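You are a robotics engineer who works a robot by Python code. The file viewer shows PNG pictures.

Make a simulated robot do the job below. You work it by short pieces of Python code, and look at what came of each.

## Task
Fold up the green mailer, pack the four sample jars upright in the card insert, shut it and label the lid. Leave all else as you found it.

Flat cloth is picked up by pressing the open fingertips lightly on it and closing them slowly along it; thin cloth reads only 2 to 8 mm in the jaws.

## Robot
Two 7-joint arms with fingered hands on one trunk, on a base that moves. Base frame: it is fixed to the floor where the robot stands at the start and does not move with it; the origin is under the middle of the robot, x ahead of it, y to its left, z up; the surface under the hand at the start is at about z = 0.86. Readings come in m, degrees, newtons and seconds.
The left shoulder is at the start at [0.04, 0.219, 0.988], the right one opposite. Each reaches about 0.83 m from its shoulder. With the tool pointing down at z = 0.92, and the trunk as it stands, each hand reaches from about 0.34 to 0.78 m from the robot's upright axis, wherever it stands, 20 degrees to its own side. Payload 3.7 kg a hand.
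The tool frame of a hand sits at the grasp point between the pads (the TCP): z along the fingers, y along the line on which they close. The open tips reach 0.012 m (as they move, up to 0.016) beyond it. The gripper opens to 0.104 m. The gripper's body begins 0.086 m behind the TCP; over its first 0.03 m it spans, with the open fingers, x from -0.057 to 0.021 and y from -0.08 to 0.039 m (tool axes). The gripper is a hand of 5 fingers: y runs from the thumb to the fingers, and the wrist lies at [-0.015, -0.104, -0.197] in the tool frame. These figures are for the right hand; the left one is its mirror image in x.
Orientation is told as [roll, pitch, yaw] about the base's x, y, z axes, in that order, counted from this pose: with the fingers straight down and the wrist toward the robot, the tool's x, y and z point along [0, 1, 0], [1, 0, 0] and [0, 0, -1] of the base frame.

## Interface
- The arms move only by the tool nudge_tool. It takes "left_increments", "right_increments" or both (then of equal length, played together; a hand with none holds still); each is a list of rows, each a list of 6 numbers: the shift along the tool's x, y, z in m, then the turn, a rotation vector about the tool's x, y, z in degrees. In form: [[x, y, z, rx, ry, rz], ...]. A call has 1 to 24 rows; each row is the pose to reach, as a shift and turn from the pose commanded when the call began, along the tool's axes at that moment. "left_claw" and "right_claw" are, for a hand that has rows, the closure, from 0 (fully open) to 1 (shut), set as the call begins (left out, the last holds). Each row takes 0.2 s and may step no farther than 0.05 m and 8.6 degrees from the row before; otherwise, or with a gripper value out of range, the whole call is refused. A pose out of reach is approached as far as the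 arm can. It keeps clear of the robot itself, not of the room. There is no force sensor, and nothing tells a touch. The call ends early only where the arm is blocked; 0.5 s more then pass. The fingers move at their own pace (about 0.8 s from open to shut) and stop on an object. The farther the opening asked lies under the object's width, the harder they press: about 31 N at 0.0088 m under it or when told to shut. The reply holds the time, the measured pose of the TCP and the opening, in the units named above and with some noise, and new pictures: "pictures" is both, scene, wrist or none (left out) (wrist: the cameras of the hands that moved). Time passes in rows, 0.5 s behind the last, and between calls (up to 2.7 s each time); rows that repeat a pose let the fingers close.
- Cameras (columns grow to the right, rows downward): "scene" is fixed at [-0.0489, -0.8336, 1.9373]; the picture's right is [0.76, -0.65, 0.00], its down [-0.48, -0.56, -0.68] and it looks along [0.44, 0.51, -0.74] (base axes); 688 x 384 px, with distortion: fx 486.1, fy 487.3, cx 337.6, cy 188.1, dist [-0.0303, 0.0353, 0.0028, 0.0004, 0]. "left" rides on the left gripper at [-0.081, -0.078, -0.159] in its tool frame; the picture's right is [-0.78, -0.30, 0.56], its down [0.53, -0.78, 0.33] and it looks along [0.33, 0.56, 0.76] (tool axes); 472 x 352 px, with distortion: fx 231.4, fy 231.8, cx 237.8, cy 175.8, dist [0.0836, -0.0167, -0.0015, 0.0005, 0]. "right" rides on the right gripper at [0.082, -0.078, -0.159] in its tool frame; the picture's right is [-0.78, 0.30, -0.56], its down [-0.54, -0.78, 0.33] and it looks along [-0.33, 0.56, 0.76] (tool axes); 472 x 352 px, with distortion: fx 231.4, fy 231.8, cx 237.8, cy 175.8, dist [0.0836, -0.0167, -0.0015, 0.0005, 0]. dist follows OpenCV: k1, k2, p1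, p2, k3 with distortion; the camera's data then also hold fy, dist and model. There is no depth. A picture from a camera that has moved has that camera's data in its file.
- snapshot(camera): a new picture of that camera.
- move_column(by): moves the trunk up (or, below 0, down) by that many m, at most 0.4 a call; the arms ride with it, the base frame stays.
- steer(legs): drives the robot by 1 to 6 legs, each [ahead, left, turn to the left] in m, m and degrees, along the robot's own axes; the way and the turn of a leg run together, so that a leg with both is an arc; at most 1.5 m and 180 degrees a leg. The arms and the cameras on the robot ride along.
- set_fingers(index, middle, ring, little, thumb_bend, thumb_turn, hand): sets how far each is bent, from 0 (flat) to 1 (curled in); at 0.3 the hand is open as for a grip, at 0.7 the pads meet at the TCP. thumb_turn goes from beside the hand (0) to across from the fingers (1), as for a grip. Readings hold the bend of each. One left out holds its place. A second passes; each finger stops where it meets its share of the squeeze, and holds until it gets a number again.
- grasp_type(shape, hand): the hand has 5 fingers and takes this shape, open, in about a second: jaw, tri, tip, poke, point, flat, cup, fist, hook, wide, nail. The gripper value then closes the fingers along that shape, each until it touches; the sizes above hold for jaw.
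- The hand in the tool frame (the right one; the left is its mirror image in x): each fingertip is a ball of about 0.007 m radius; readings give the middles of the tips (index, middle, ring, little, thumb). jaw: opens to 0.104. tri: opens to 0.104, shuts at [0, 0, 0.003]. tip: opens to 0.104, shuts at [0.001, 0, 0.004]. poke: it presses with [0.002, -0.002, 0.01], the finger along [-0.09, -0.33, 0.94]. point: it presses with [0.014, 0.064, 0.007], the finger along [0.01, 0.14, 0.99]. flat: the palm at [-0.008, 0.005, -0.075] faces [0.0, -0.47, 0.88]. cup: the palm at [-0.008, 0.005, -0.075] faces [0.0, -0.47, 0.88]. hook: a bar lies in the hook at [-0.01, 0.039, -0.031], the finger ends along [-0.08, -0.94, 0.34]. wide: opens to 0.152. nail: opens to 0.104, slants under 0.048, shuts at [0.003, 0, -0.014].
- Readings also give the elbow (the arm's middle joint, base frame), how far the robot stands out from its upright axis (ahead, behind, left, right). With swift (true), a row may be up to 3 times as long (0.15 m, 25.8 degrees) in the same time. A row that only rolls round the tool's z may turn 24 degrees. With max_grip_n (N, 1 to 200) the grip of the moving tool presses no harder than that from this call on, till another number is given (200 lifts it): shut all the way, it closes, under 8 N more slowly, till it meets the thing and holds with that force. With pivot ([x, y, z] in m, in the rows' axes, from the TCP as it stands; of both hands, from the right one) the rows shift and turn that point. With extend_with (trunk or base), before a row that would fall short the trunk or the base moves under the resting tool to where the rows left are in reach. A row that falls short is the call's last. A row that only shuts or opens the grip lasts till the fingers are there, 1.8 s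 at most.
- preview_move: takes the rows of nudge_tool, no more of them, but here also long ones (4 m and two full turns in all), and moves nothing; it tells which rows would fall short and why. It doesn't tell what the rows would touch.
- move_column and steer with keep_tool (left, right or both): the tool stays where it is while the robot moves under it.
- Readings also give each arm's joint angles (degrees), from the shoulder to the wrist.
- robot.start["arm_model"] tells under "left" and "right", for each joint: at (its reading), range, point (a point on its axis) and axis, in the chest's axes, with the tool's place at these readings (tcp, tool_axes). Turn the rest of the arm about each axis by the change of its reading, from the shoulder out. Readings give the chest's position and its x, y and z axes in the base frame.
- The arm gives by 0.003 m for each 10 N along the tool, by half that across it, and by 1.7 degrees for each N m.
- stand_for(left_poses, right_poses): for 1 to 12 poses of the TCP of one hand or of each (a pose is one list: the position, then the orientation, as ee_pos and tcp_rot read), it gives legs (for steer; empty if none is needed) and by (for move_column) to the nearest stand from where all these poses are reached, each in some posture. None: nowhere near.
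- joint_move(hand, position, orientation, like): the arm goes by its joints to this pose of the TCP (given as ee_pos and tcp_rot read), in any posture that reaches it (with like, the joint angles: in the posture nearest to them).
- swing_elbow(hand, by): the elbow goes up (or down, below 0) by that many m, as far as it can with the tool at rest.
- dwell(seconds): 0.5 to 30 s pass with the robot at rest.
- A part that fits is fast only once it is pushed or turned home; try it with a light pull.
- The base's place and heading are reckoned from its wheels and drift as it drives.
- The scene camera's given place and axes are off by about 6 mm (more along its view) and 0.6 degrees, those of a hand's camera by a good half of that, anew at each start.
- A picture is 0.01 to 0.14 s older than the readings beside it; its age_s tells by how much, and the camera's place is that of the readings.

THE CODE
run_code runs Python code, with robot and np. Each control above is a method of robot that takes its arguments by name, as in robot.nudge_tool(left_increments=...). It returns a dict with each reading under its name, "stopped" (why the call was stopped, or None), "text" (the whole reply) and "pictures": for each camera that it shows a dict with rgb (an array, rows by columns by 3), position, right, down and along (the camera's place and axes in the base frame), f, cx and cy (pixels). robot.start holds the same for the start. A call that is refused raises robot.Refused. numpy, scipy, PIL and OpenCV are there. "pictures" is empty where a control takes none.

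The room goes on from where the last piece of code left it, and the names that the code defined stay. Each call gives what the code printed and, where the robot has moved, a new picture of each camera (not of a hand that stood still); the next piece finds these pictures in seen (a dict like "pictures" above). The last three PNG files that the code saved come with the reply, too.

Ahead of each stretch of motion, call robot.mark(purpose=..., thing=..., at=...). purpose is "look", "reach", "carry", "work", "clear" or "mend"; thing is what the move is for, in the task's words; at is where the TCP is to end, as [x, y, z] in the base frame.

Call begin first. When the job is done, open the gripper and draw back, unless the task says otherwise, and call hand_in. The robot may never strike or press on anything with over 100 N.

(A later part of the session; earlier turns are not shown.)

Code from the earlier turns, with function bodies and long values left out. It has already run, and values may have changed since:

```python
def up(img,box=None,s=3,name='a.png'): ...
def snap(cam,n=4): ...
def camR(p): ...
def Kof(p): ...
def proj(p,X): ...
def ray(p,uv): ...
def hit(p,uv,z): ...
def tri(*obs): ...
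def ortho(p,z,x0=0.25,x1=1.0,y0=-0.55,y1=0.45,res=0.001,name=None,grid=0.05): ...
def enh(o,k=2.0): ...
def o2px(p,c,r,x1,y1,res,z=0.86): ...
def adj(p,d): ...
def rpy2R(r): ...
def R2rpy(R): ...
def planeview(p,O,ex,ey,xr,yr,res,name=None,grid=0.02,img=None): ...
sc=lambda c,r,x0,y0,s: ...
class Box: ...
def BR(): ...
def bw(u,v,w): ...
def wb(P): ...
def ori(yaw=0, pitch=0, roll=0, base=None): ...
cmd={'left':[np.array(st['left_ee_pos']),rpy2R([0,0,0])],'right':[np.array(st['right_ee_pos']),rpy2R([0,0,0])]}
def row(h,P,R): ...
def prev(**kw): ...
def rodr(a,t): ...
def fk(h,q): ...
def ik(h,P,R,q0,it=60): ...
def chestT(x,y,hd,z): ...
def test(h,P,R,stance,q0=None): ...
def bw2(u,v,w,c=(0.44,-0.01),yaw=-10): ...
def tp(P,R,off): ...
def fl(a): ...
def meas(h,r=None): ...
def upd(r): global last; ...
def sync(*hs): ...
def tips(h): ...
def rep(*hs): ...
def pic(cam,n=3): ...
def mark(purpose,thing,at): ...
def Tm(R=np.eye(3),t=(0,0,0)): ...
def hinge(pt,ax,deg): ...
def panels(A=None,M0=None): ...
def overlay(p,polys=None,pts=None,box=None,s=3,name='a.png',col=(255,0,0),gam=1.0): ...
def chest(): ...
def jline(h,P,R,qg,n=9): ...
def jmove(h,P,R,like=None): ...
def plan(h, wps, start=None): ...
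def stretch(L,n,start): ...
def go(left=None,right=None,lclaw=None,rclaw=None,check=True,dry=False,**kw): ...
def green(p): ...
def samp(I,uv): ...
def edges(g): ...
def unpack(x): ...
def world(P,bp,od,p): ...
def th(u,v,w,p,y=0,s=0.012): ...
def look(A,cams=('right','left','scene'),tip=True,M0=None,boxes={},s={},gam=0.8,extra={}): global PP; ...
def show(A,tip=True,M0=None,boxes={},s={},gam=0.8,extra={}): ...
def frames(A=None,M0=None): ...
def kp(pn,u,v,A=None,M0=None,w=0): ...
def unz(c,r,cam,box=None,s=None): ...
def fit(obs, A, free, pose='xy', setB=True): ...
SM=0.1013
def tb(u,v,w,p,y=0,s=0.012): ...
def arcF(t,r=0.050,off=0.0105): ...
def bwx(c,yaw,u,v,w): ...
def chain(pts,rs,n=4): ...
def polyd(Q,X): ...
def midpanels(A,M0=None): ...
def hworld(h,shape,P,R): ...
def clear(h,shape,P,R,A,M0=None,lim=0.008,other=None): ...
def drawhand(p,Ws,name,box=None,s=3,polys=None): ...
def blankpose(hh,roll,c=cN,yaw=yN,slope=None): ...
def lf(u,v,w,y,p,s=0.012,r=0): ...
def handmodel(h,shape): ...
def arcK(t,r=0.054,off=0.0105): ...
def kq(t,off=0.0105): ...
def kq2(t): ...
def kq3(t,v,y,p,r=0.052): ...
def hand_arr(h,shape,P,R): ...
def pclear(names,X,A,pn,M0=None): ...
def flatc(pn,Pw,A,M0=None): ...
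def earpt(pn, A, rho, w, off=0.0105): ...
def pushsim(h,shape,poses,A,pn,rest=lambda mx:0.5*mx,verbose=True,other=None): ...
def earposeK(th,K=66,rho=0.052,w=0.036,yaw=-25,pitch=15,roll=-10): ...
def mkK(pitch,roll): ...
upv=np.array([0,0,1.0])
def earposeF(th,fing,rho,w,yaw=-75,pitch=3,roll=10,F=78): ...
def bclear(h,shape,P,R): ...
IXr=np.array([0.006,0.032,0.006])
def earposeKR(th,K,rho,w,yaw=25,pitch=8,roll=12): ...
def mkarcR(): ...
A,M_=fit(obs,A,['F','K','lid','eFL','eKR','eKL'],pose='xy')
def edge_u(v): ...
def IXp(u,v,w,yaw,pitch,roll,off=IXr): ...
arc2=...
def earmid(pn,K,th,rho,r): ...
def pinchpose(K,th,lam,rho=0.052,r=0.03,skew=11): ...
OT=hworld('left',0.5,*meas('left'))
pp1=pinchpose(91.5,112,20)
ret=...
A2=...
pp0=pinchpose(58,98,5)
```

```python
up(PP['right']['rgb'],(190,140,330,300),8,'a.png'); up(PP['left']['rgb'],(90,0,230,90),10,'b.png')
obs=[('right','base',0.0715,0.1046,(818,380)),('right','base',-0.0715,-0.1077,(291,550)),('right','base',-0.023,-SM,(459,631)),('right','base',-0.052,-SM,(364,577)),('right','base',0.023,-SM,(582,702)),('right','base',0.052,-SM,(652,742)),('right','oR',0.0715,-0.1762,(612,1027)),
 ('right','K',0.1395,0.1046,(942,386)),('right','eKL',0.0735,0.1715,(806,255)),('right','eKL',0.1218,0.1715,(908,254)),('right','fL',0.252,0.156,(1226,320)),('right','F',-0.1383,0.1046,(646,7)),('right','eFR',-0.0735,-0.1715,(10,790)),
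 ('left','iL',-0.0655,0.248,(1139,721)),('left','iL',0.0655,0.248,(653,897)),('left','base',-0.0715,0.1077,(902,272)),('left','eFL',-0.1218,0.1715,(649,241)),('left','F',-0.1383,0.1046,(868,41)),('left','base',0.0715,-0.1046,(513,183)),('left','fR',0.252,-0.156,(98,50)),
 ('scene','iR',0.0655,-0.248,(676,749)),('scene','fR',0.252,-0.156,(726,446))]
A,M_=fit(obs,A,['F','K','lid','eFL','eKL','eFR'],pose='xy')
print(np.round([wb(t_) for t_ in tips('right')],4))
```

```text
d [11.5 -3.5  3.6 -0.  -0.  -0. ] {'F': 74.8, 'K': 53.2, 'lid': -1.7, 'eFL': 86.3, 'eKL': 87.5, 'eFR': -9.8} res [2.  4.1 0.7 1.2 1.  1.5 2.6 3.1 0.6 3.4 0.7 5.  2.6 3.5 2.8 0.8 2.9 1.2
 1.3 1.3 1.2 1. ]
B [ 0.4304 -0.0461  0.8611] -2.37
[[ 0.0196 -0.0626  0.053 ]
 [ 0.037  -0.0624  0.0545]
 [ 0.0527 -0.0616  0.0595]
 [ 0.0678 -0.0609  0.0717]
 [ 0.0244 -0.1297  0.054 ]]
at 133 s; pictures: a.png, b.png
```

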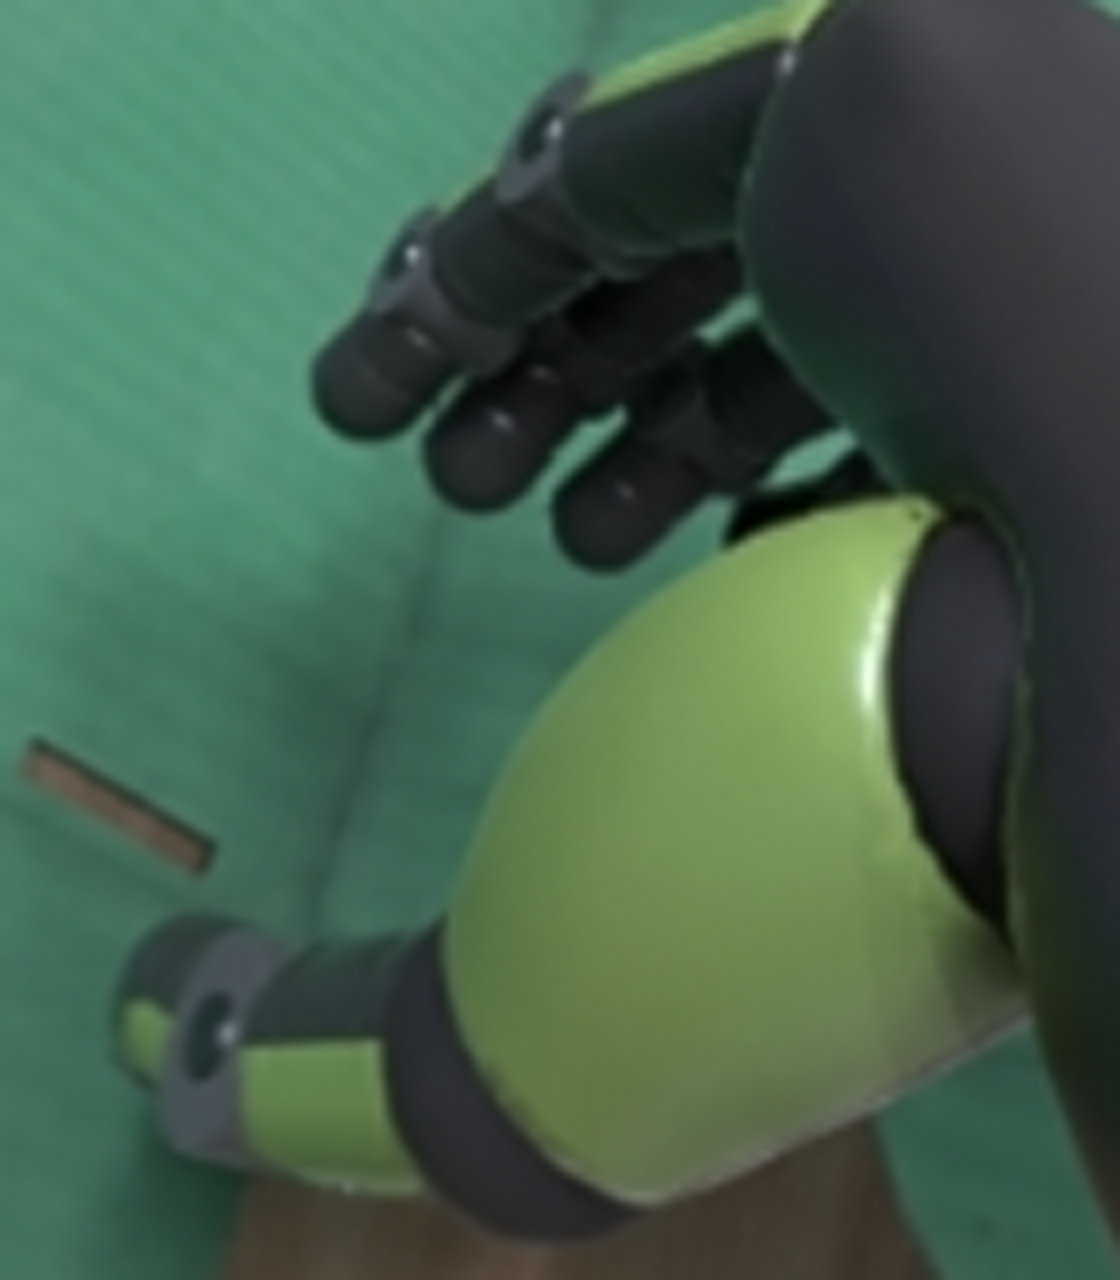

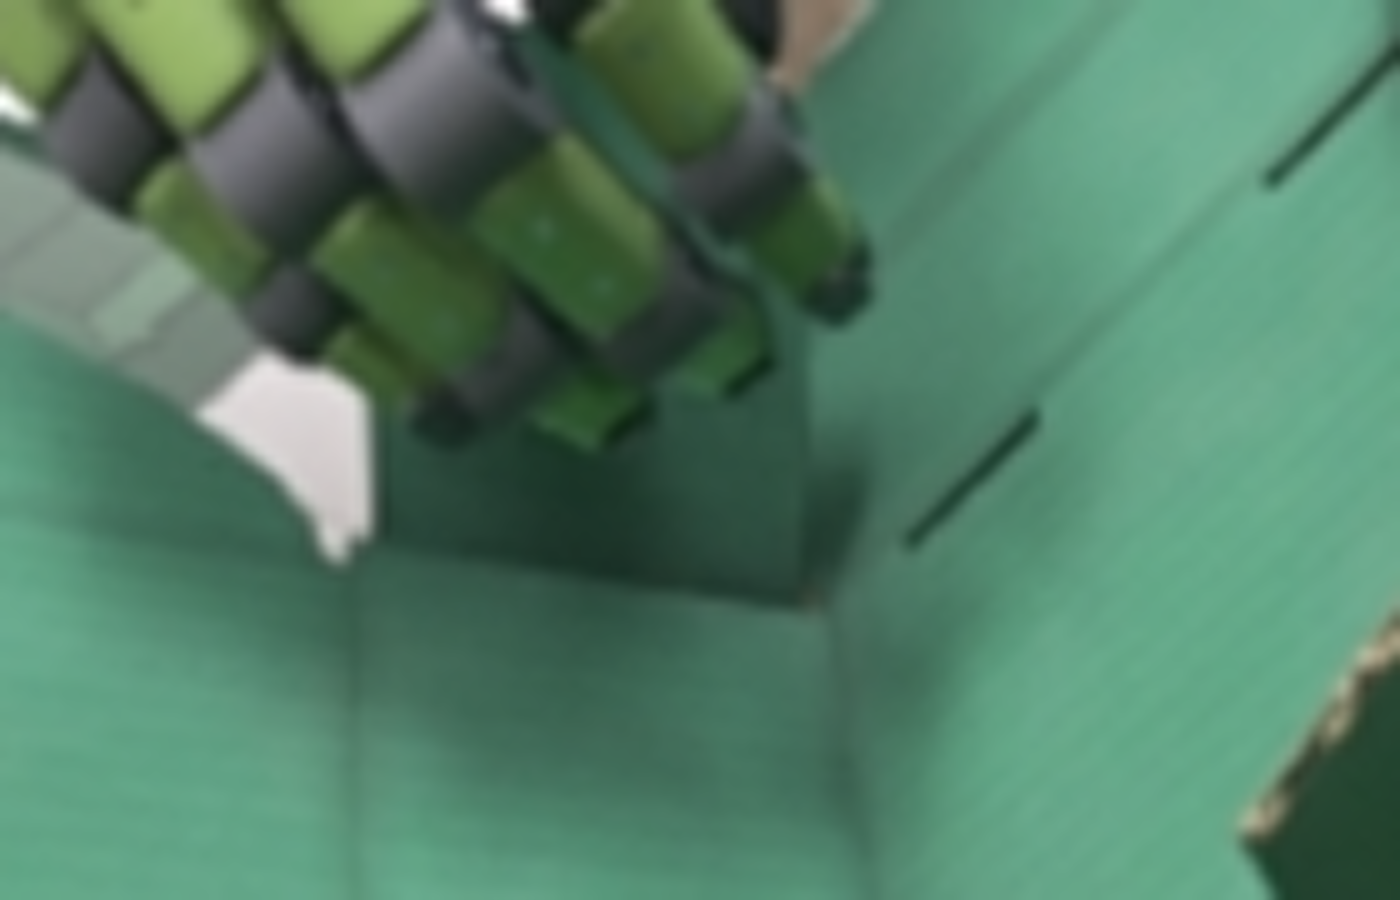

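```python
pol=[]
for th_ in (60,70,80,90):
    A2=dict(A); A2['eKR']=th_; pol.append(panels(A2)['eKR'])
    n_,X=hand_arr('right',0.5,*meas('right')); d,i=pclear(n_,X,A2,'eKR'); print(th_,round(d*1000,1),n_[i],np.round(flatc('eKR',X[i,:3],A2),4))
overlay(PP['left'],polys={i:p_ for i,p_ in enumerate(pol)},box=(90,0,230,90),s=10,name='b.png') if False else None
try:
    overlay(PP['left'],polys=pol,box=(90,0,230,90),s=10,name='b.png'); overlay(PP['right'],polys=pol,box=(170,160,330,320),s=7,name='a.png')
except Exception as e:
    print(e); dd={str(i):p_ for i,p_ in enumerate(pol)}
    overlay(PP['left'],polys=dd,box=(90,0,230,90),s=10,name='b.png'); overlay(PP['right'],polys=dd,box=(170,160,330,320),s=7,name='a.png')
```

```text
60 6.2 thumb15 [ 0.0856 -0.1757  0.0128]
70 -3.1 thumb15 [ 0.0856 -0.1769  0.0003]
80 2.9 thumb15 [ 0.0856 -0.1758 -0.0123]
90 14.3 thumb15 [ 0.0856 -0.1726 -0.0244]
'list' object has no attribute 'items'
at 133 s; pictures: b.png, a.png
```

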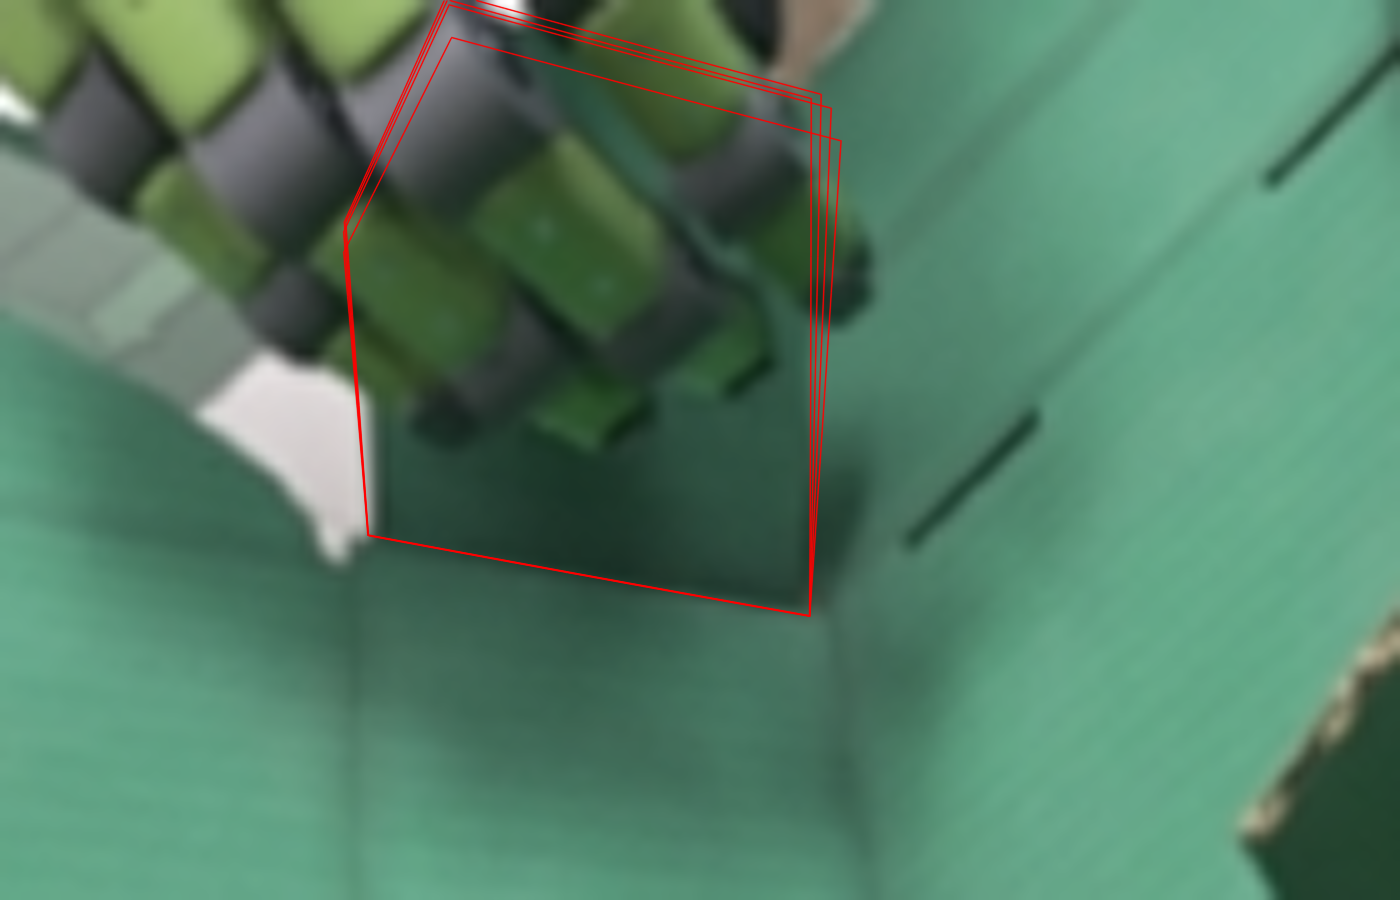

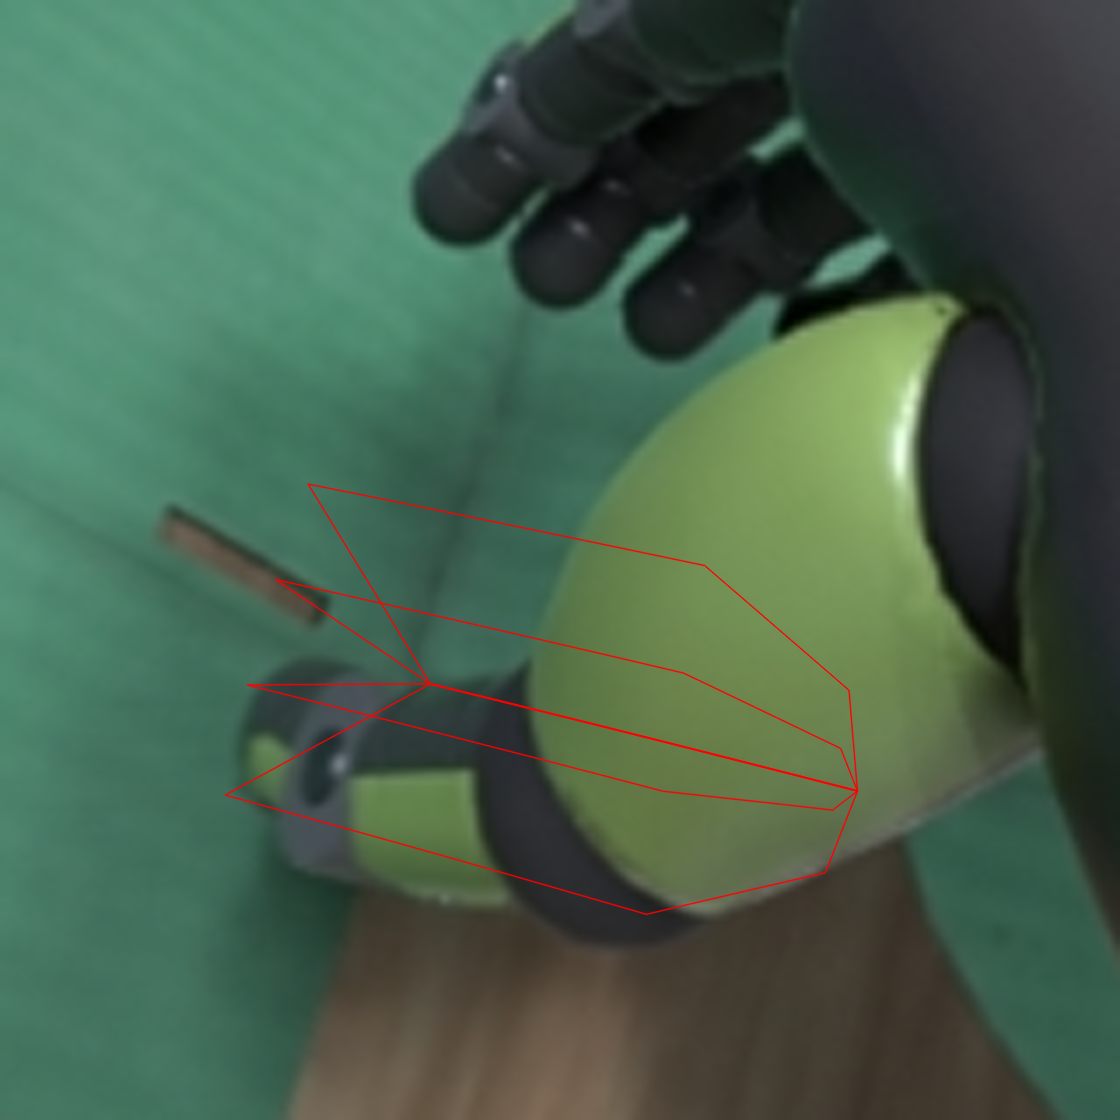

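```python
A.update(eKR=70,K=53.5,lid=0)
Pc,Rc_=cmd['right']; bu=BR()[:,0]; bv=BR()[:,1]
ppa=pinchpose(54,84,5,skew=0); ppb=pinchpose(55,95,5,skew=8)
w1=(Pc-0.008*bu-0.006*bv,Rc_); w2=(Pc-0.006*bu-0.021*bv,ppa[1]); w3=(ppa[0]-0.004*bv,ppa[1])
for P_,R_ in (w1,w2,((w2[0]+w3[0])/2,w3[1]),w3,ppb): print(np.round(wb(P_),3),clear('right',0.5,P_,R_,A,lim=0.015))
mark('mend','mailer back-right ear (thumb round its tip)',w3[0])
r=go(right=[(*w1,1),(*w2,1),(*w3,2)])
look(A,cams=('right',))
```

```text
[ 0.017 -0.101  0.056] [(4, 'thumb15', 'eKR')]
[ 0.019 -0.116  0.056] [(13, 'thumb15', 'eKR')]
[ 0.033 -0.114  0.057] [(10, 'thumb14', 'eKR')]
[ 0.047 -0.113  0.058] [(9, 'thumb11', 'eKR')]
[ 0.046 -0.099  0.057] [(-5, 'thumb12', 'eKR')]
right tcp [ 0.4735 -0.1602  0.9184] box [ 0.0478 -0.1122  0.0573] err mm [ 0.9  0.3 -0.3] deg [ 0.2 -0.1 -0. ] gap 0.0522 bend [0.5, 0.5, 0.5, 0.5, 0.51, 1.0] q [ 80  26 -67  51 107 -88 -82]
at 134 s; pictures: scene, right, a.png
```

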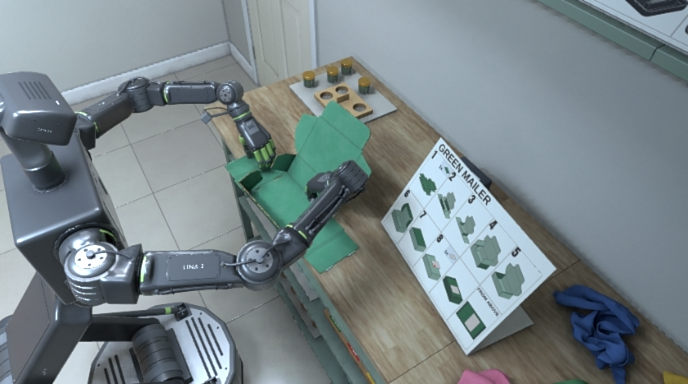

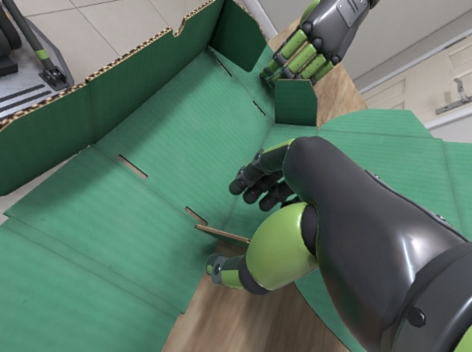

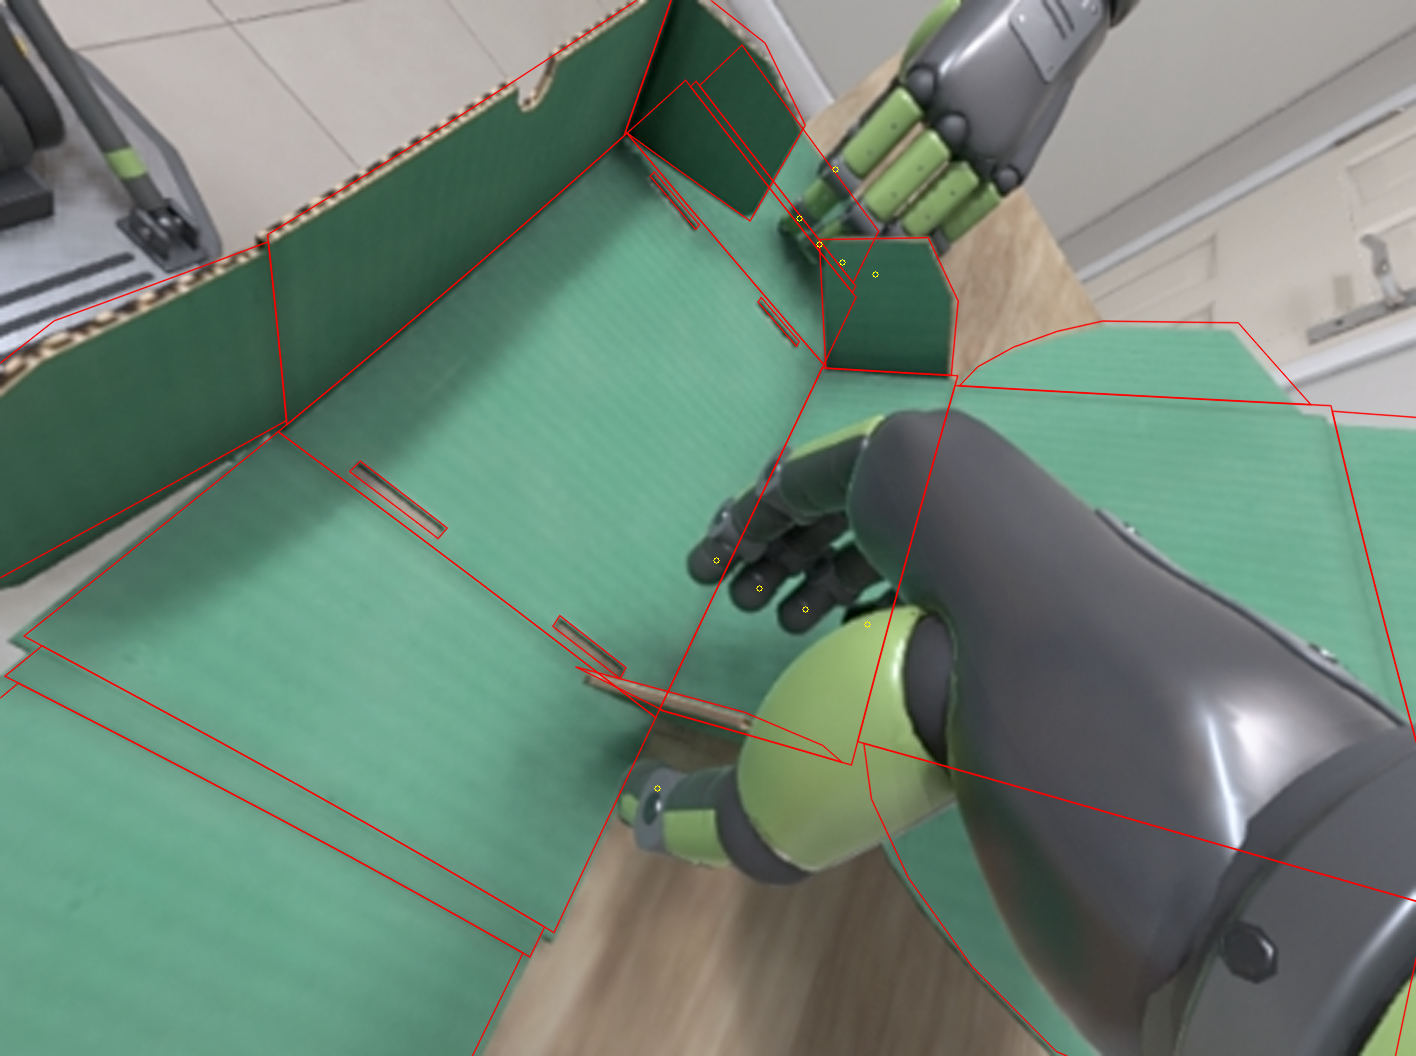

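```python
mark('reach','mailer back-right ear (pinch)',ppb[0])
r=go(right=[(*ppb,3),(*ppb,4)],rclaw=1.0)
A.update(eKR=95); rep(); look(A,cams=('right','left'))
print(np.round([wb(t_) for t_ in tips('right')],4))
```

```text
right tcp [ 0.4732 -0.1465  0.9177] box [ 0.0469 -0.0985  0.0566] err mm [ 1.1  0.  -0.8] deg [0.1 0.1 0.3] gap 0.0 bend [0.68, 0.7, 0.7, 0.71, 0.67, 1.0] q [ 80  27 -67  55 106 -85 -76]
left tcp [0.4582 0.1487 0.8753] box [0.0197 0.1958 0.0142] err mm [ 3.9 -2.5  8.7] deg [-0.3 -0.2 -0.1] gap 0.0523 bend [0.5, 0.5, 0.5, 0.5, 0.5, 1.0] q [ 70  44 -68  87  99 -68 -43]
right tcp [ 0.4732 -0.1465  0.9177] box [ 0.0469 -0.0985  0.0566] err mm [ 1.1  0.  -0.8] deg [0.1 0.1 0.3] gap 0.0 bend [0.68, 0.7, 0.7, 0.71, 0.67, 1.0] q [ 80  27 -67  55 106 -85 -76]
[[ 0.0415 -0.0949  0.0509]
 [ 0.058  -0.0917  0.0534]
 [ 0.0736 -0.0921  0.0581]
 [ 0.0887 -0.0896  0.0725]
 [ 0.0473 -0.1099  0.0544]]
at 136 s; pictures: scene, right, a.png, b.png
```

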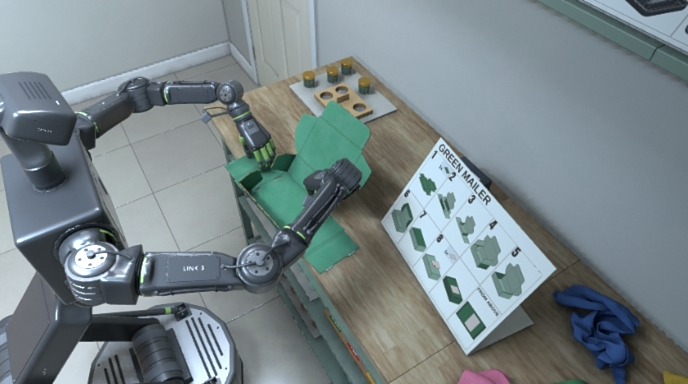

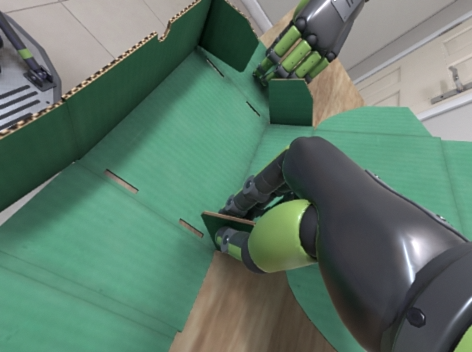

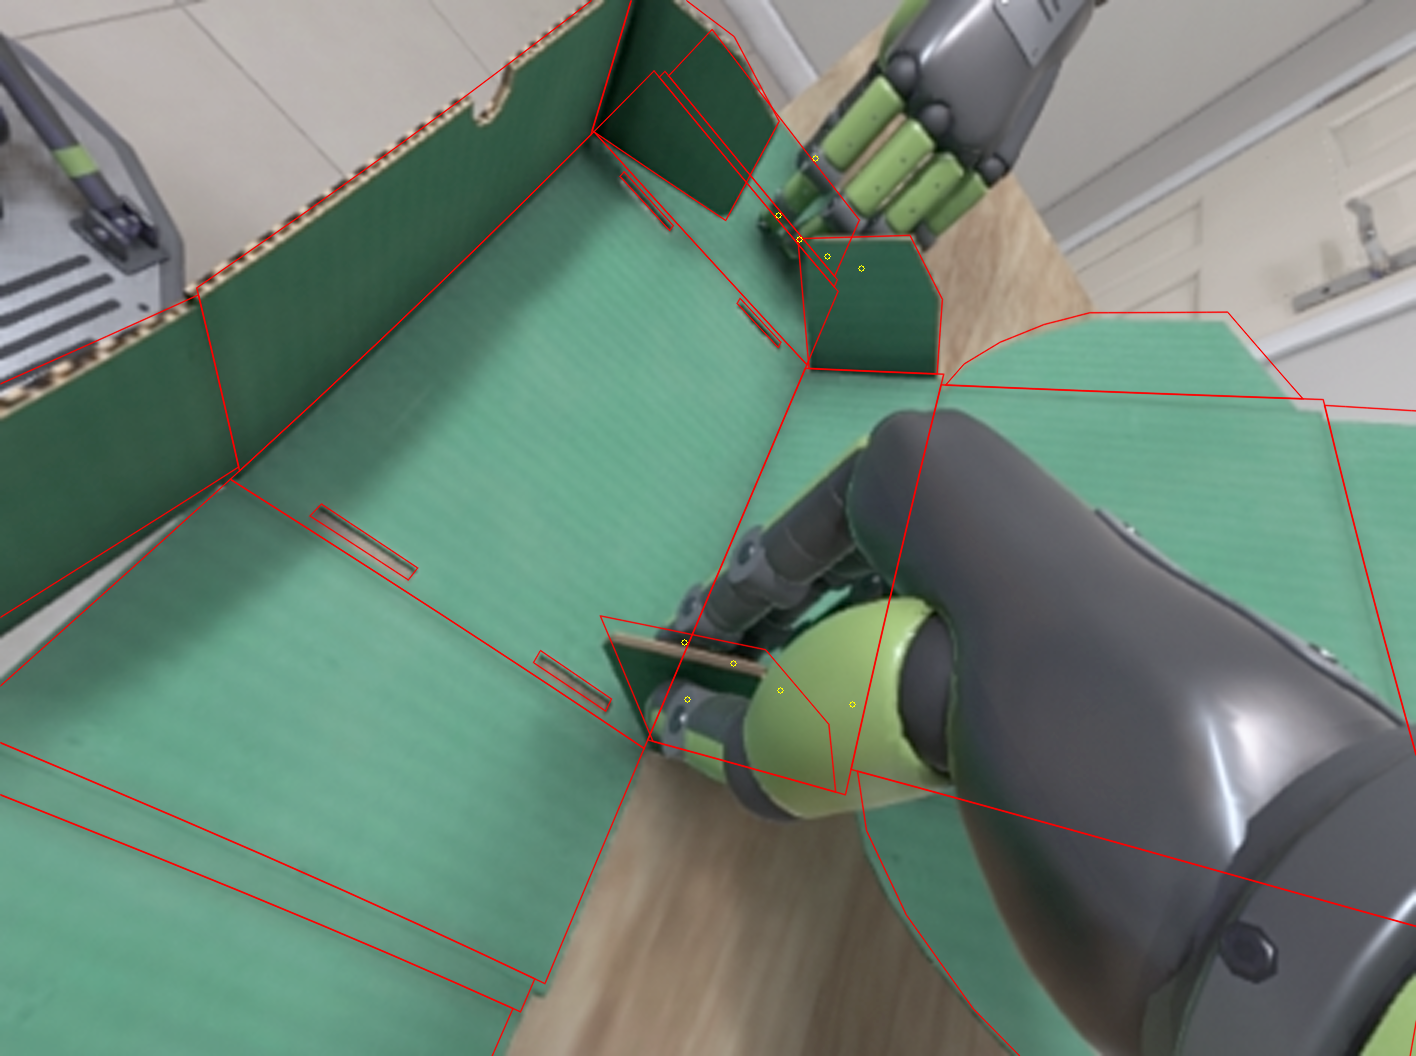

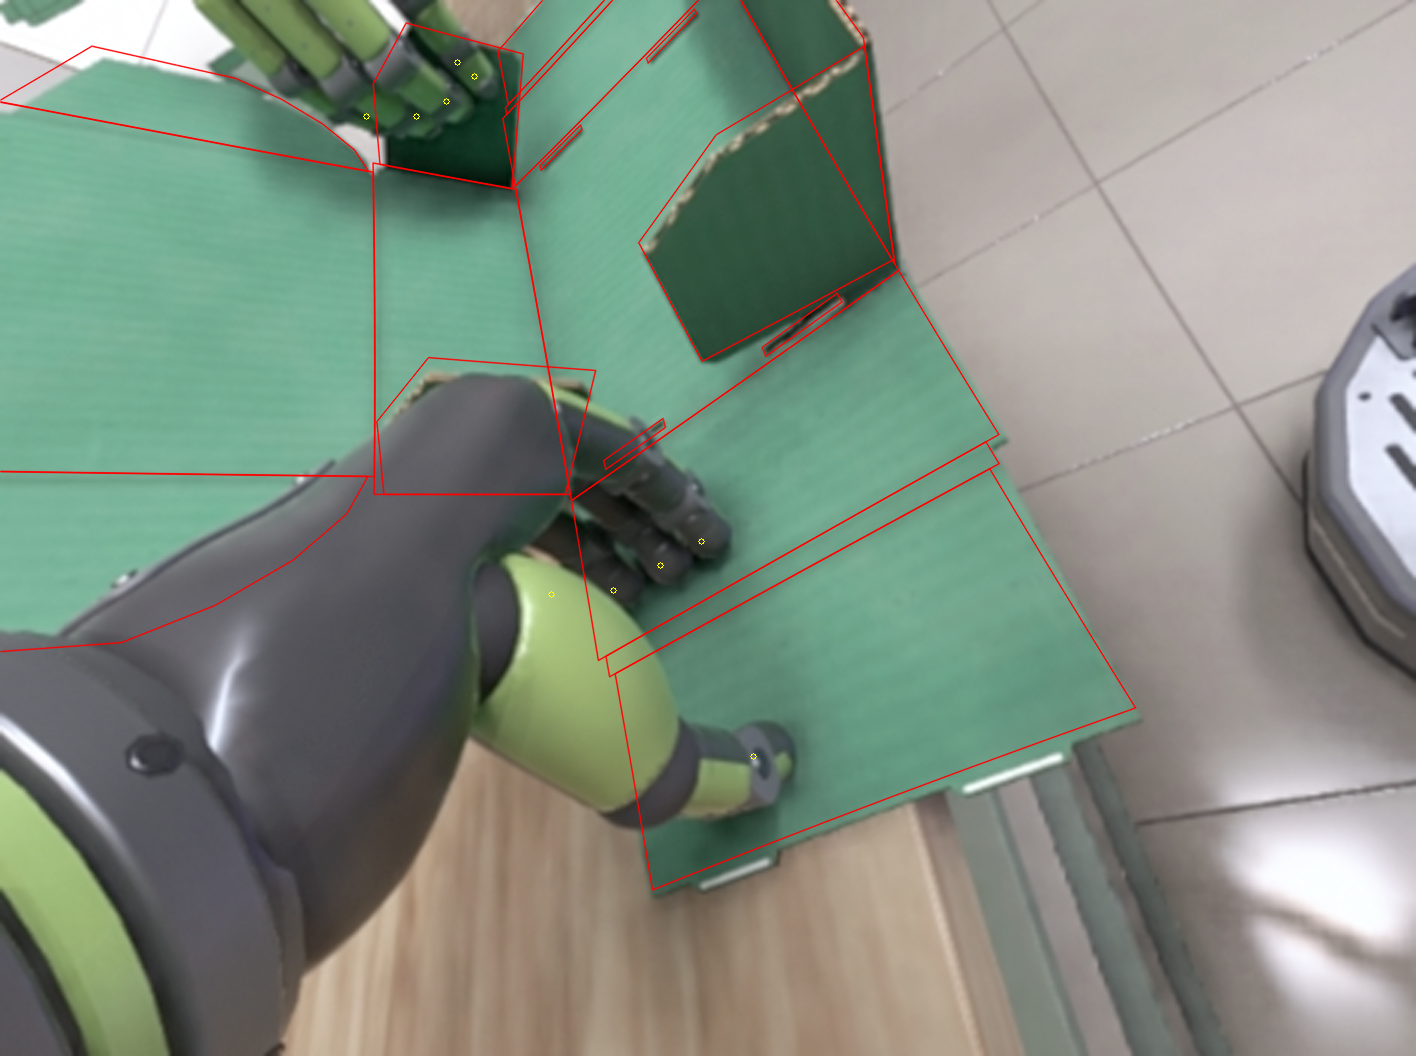

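```python
def T4(P,R):
    T=np.eye(4); T[:3,:3]=R; T[:3,3]=P; return T
A0=dict(A); A0.update(K=53.5,eKR=92)
Grel=np.linalg.inv(frames(A0)['eKR'])@T4(*cmd['right'])
def earhold(K,th,dz=0):
    A2=dict(A0); A2.update(K=K,eKR=th); T=frames(A2)['eKR']@Grel; return T[:3,3]+dz*upv,T[:3,:3]
pull=[earhold(K_,t_) for K_,t_ in [(59,95),(65,98),(71,101),(77,104),(83,107),(88,109),(91.5,110)]]
A2=dict(A0); A2.update(K=91.5,eKR=110)
print(np.round(wb(pull[-1][0]),4),np.round(BR().T@pull[-1][1],2),clear('right',1.0,*pull[-1],A2,lim=0.02))
mark('work','mailer back wall (pull upright by its ear)',pull[-1][0])
r=go(right=[(*p_,1) for p_ in pull])
A=A2; rep(); look(A)
```

```text
[ 0.0204 -0.0819  0.0295] [[-0.71  0.27  0.65]
 [ 0.18  0.96 -0.2 ]
 [-0.68 -0.02 -0.73]] [(-7, 'thumb15', 'eKR'), (3, 'index11', 'eKR'), (4, 'middle11', 'eKR'), (5, 'ring11', 'eKR'), (6, 'little11', 'eKR'), (13, 'index11', 'base'), (16, 'index11', 'table'), (16, 'little11', 'K'), (17, 'little11', 'lid'), (18, 'thumb15', 'base'), (19, 'ring11', 'K')]
right tcp [ 0.4492 -0.1278  0.8898] box [ 0.0221 -0.0809  0.0287] err mm [ 1.7  1.1 -0.8] deg [-0.1 -0.2 -0.1] gap 0.0 bend [0.7, 0.72, 0.71, 0.72, 0.68, 1.0] q [ 65  48 -72 110  53 -45 -31]
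left tcp [0.4585 0.1485 0.8752] box [0.02   0.1956 0.0141] err mm [ 4.2 -2.7  8.6] deg [-0.3 -0.3 -0.1] gap 0.0522 bend [0.5, 0.5, 0.5, 0.5, 0.5, 1.0] q [ 70  44 -68  86  99 -68 -43]
right tcp [ 0.4492 -0.1278  0.8898] box [ 0.0221 -0.0809  0.0287] err mm [ 1.7  1.1 -0.8] deg [-0.1 -0.2 -0.1] gap 0.0 bend [0.7, 0.72, 0.71, 0.72, 0.68, 1.0] q [ 65  48 -72 110  53 -45 -31]
at 138 s; pictures: scene, right, a.png, b.png, c.png
```

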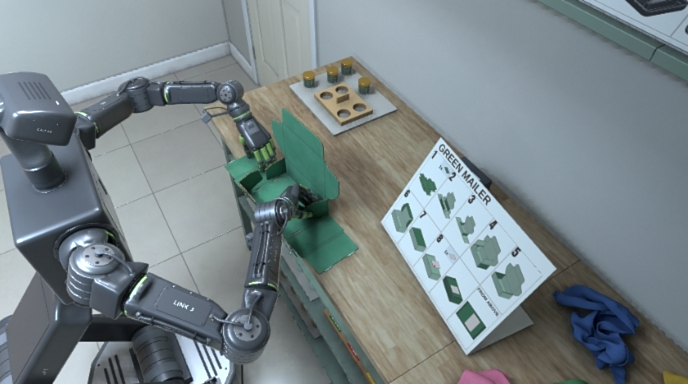

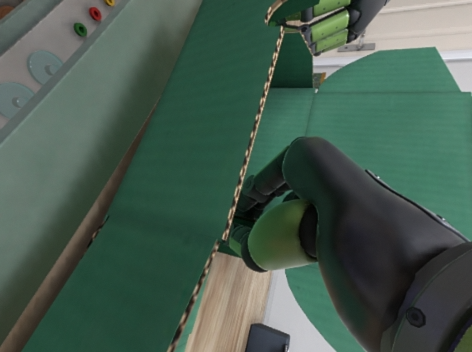

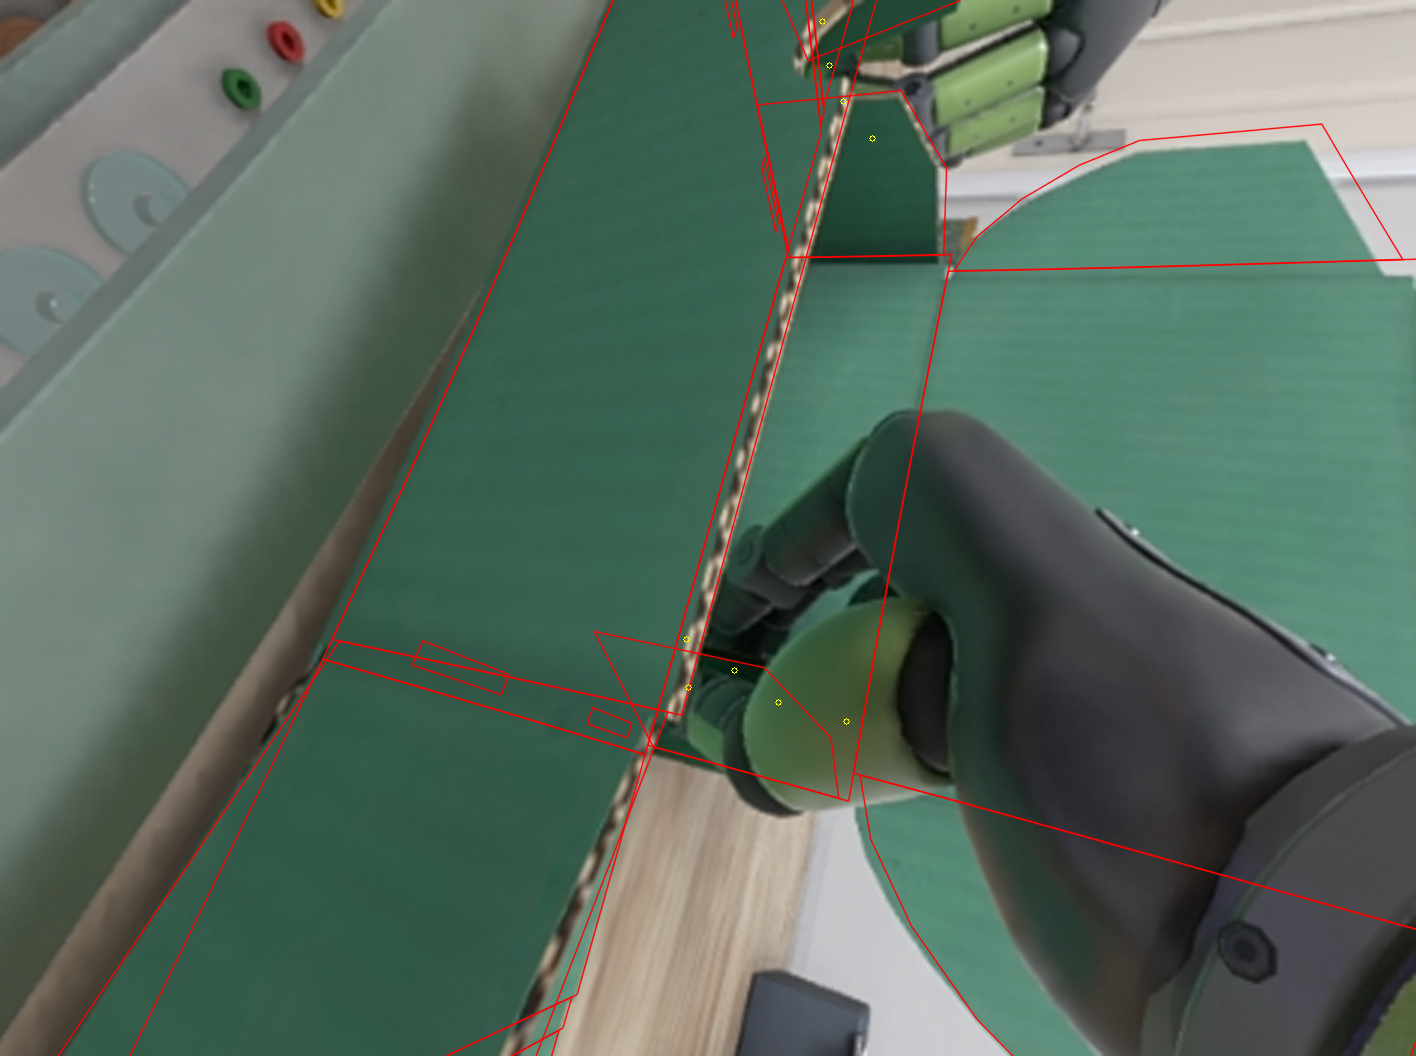

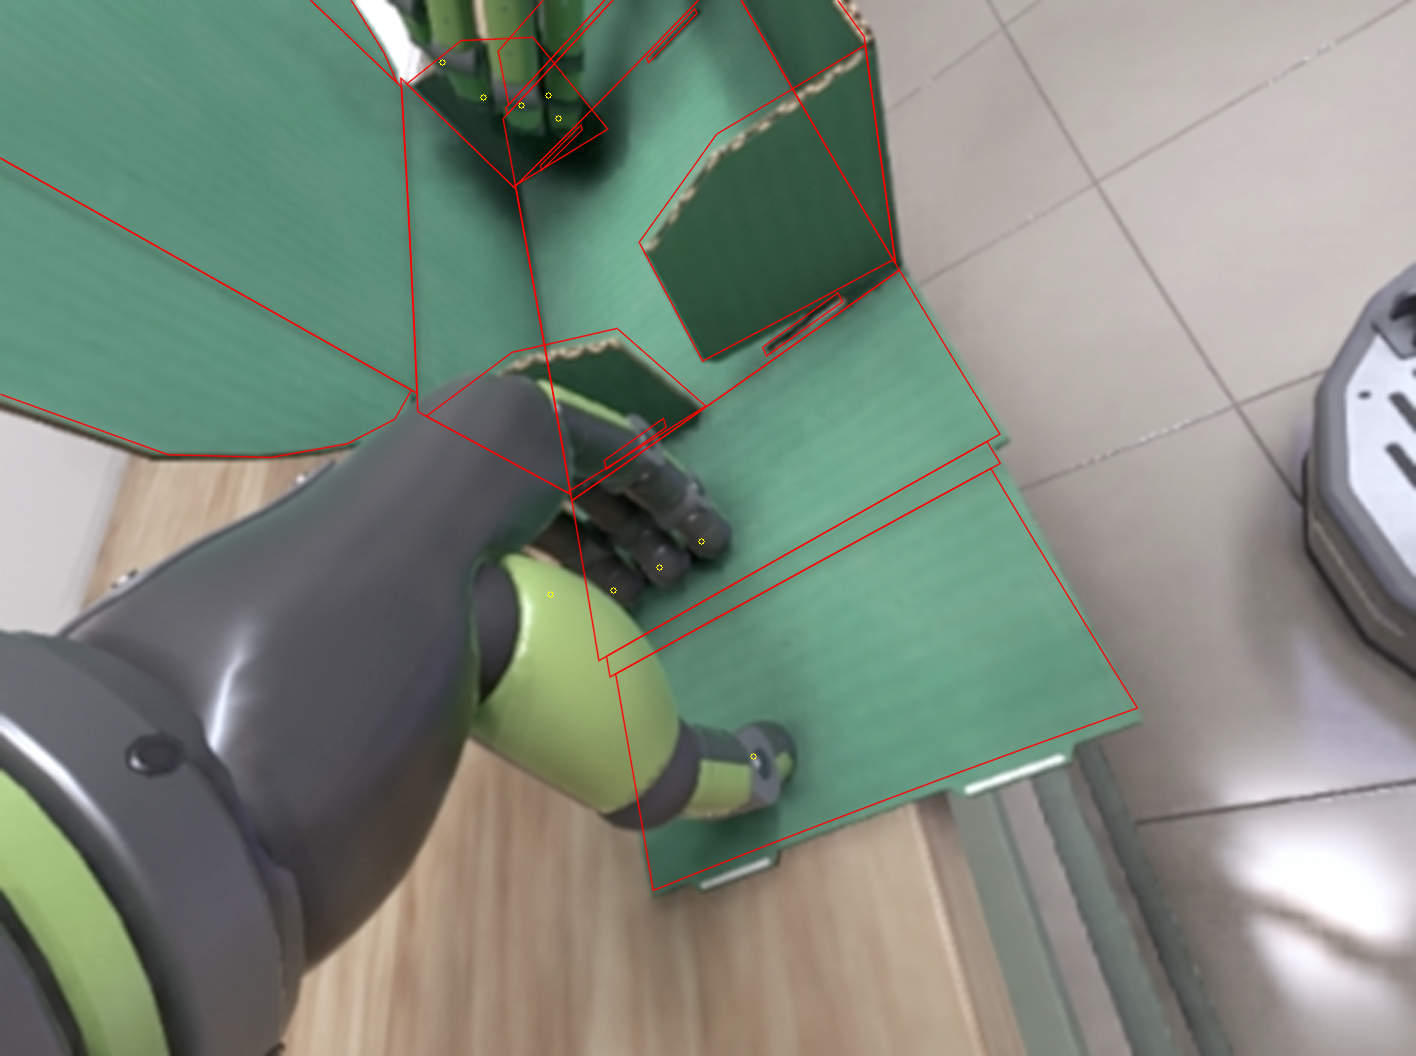

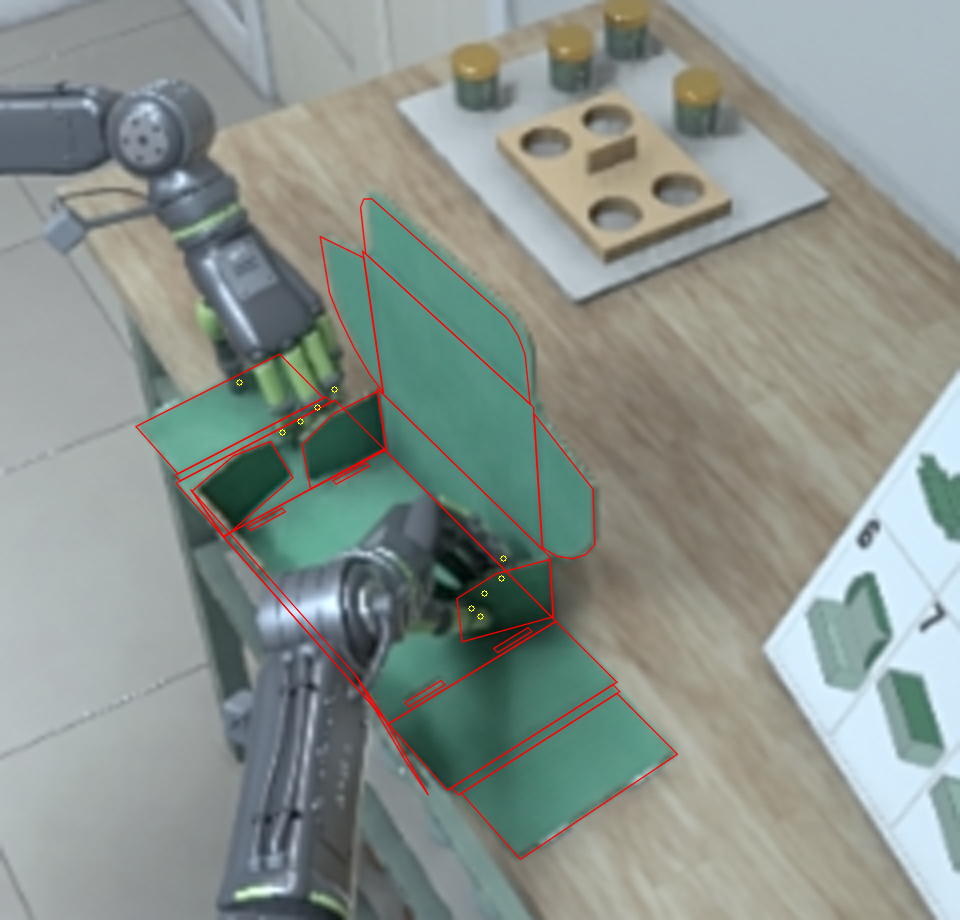

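```python
print([round(edge_u(v_),4) for v_ in (0.35,0.25,0.18,0.1,0,-0.1,-0.25)])
def ixoff(h,c):
    return hworld(h,c,np.zeros(3),np.eye(3))['index'][-1,:3]
print(np.round(hworld('left',0.0,np.zeros(3),np.eye(3))['index'],3)); print(ixoff('left',0.58),hworld('left',0.58,np.zeros(3),np.eye(3))['thumb'][-1])
def wingA(o,s,i,side='L'):
    A2=dict(A); A2.update({'o'+side:o,'s'+side:s,'i'+side:i}); return A2
def wingpose(o,s,i,rho,u,yaw,pitch,roll,c,off=0.0102,h='left'):
    side='L' if h=='left' else 'R'; sv=1 if h=='left' else -1
    R=ori(yaw,pitch,roll); return tp(kp('i'+side,u,sv*(0.1837+rho),wingA(o,s,i,side),w=-off),R,ixoff(h,c)),R
lift=[(0,0.048,-0.048,-55,60,0,0.021),(12,0.047,-0.047,-57,58,0,0.016),(25,0.046,-0.044,-61,54,0,0.012),(38,0.045,-0.038,-66,48,1,0.0102),(52,0.044,-0.031,-72,40,2,0.0102)]
LW=[wingpose(o_,0,0,r_,u_,y_,p_,ro,0.0,off=of) for o_,r_,u_,y_,p_,ro,of in lift]
OT=hworld('right',1.0,*meas('right'))
for (o_,*_),(P_,R_) in zip(lift,LW): print(o_,np.round(wb(P_),3),clear('left',0.0,P_,R_,wingA(o_,0,0),lim=0.012,other=OT))
def LIX(u,v,w,yaw,pitch,roll,c):
    R=ori(yaw,pitch,roll); return tp(bw(u,v,w),R,ixoff('left',c)),R
app=[(cmd['left'][0]+0.022*upv,cmd['left'][1]),LIX(-0.02,0.19,0.05,-77,16,0,0),LIX(-0.055,0.245,0.045,-66,38,0,0),LIX(-0.072,0.275,0.005,-57,56,0,0),LIX(-0.068,0.265,-0.02,-55,60,0,0),LIX(-0.048,0.232,-0.027,-55,60,0,0)]
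for P_,R_ in app: print(np.round(wb(P_),3),clear('left',0.0,P_,R_,A,lim=0.015,other=OT))
print(prev(left=app+LW))
```

```text
[np.float64(0.0053), np.float64(-0.0077), np.float64(-0.0167), np.float64(-0.0271), np.float64(-0.0401), np.float64(-0.0531), np.float64(-0.0725)]
[[-0.007  0.033 -0.068  0.01 ]
 [-0.007  0.038 -0.06   0.01 ]
 [-0.007  0.042 -0.051  0.01 ]
 [-0.006  0.047 -0.042  0.009]
 [-0.006  0.052 -0.034  0.009]
 [-0.006  0.054 -0.028  0.009]
 [-0.006  0.055 -0.022  0.008]
 [-0.006  0.056 -0.017  0.008]
 [-0.006  0.058 -0.011  0.008]
 [-0.006  0.058 -0.006  0.008]
 [-0.006  0.059 -0.     0.007]
 [-0.006  0.059  0.005  0.007]]
[-0.006    0.02826  0.00616] [ 0.      -0.02926  0.00516  0.0072 ]
0 [-0.062  0.263 -0.07 ] [(0, 'index6', 'iL'), (4, 'little11', 'table'), (4, 'middle8', 'iL'), (7, 'ring11', 'table'), (9, 'ring10', 'iL')]
12 [-0.061  0.264 -0.037] [(-1, 'index7', 'iL'), (3, 'middle8', 'iL'), (8, 'ring10', 'iL'), (12, 'ring11', 'table')]
25 [-0.058  0.26  -0.004] [(-2, 'index7', 'iL'), (2, 'middle8', 'iL'), (7, 'ring10', 'iL')]
38 [-0.05   0.251  0.026] [(-2, 'index8', 'iL'), (3, 'middle8', 'iL'), (8, 'ring10', 'iL')]
52 [-0.04   0.238  0.054] [(0, 'index11', 'iL'), (4, 'middle11', 'iL'), (8, 'ring11', 'iL')]
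[0.016 0.198 0.027] [(10, 'palm15', 'fL'), (12, 'little1', 'fL'), (15, 'middle11', 'oL')]
[-0.027  0.248  0.039] []
[-0.07   0.293  0.013] []
[-0.087  0.309 -0.041] []
[-0.082  0.296 -0.069] []
[-0.062  0.263 -0.076] [(4, 'little11', 'table'), (6, 'index6', 'iL'), (7, 'ring11', 'table'), (10, 'middle8', 'iL'), (14, 'ring9', 'iL')]
every row is in reach
left fingertips at the last pose, as now bent (base frame): [[0.402, 0.162, 0.935], [0.419, 0.167, 0.935], [0.433, 0.175, 0.939], [0.445, 0.184, 0.951], [0.394, 0.214, 0.893]]
at 138 s; pictures: scene
```

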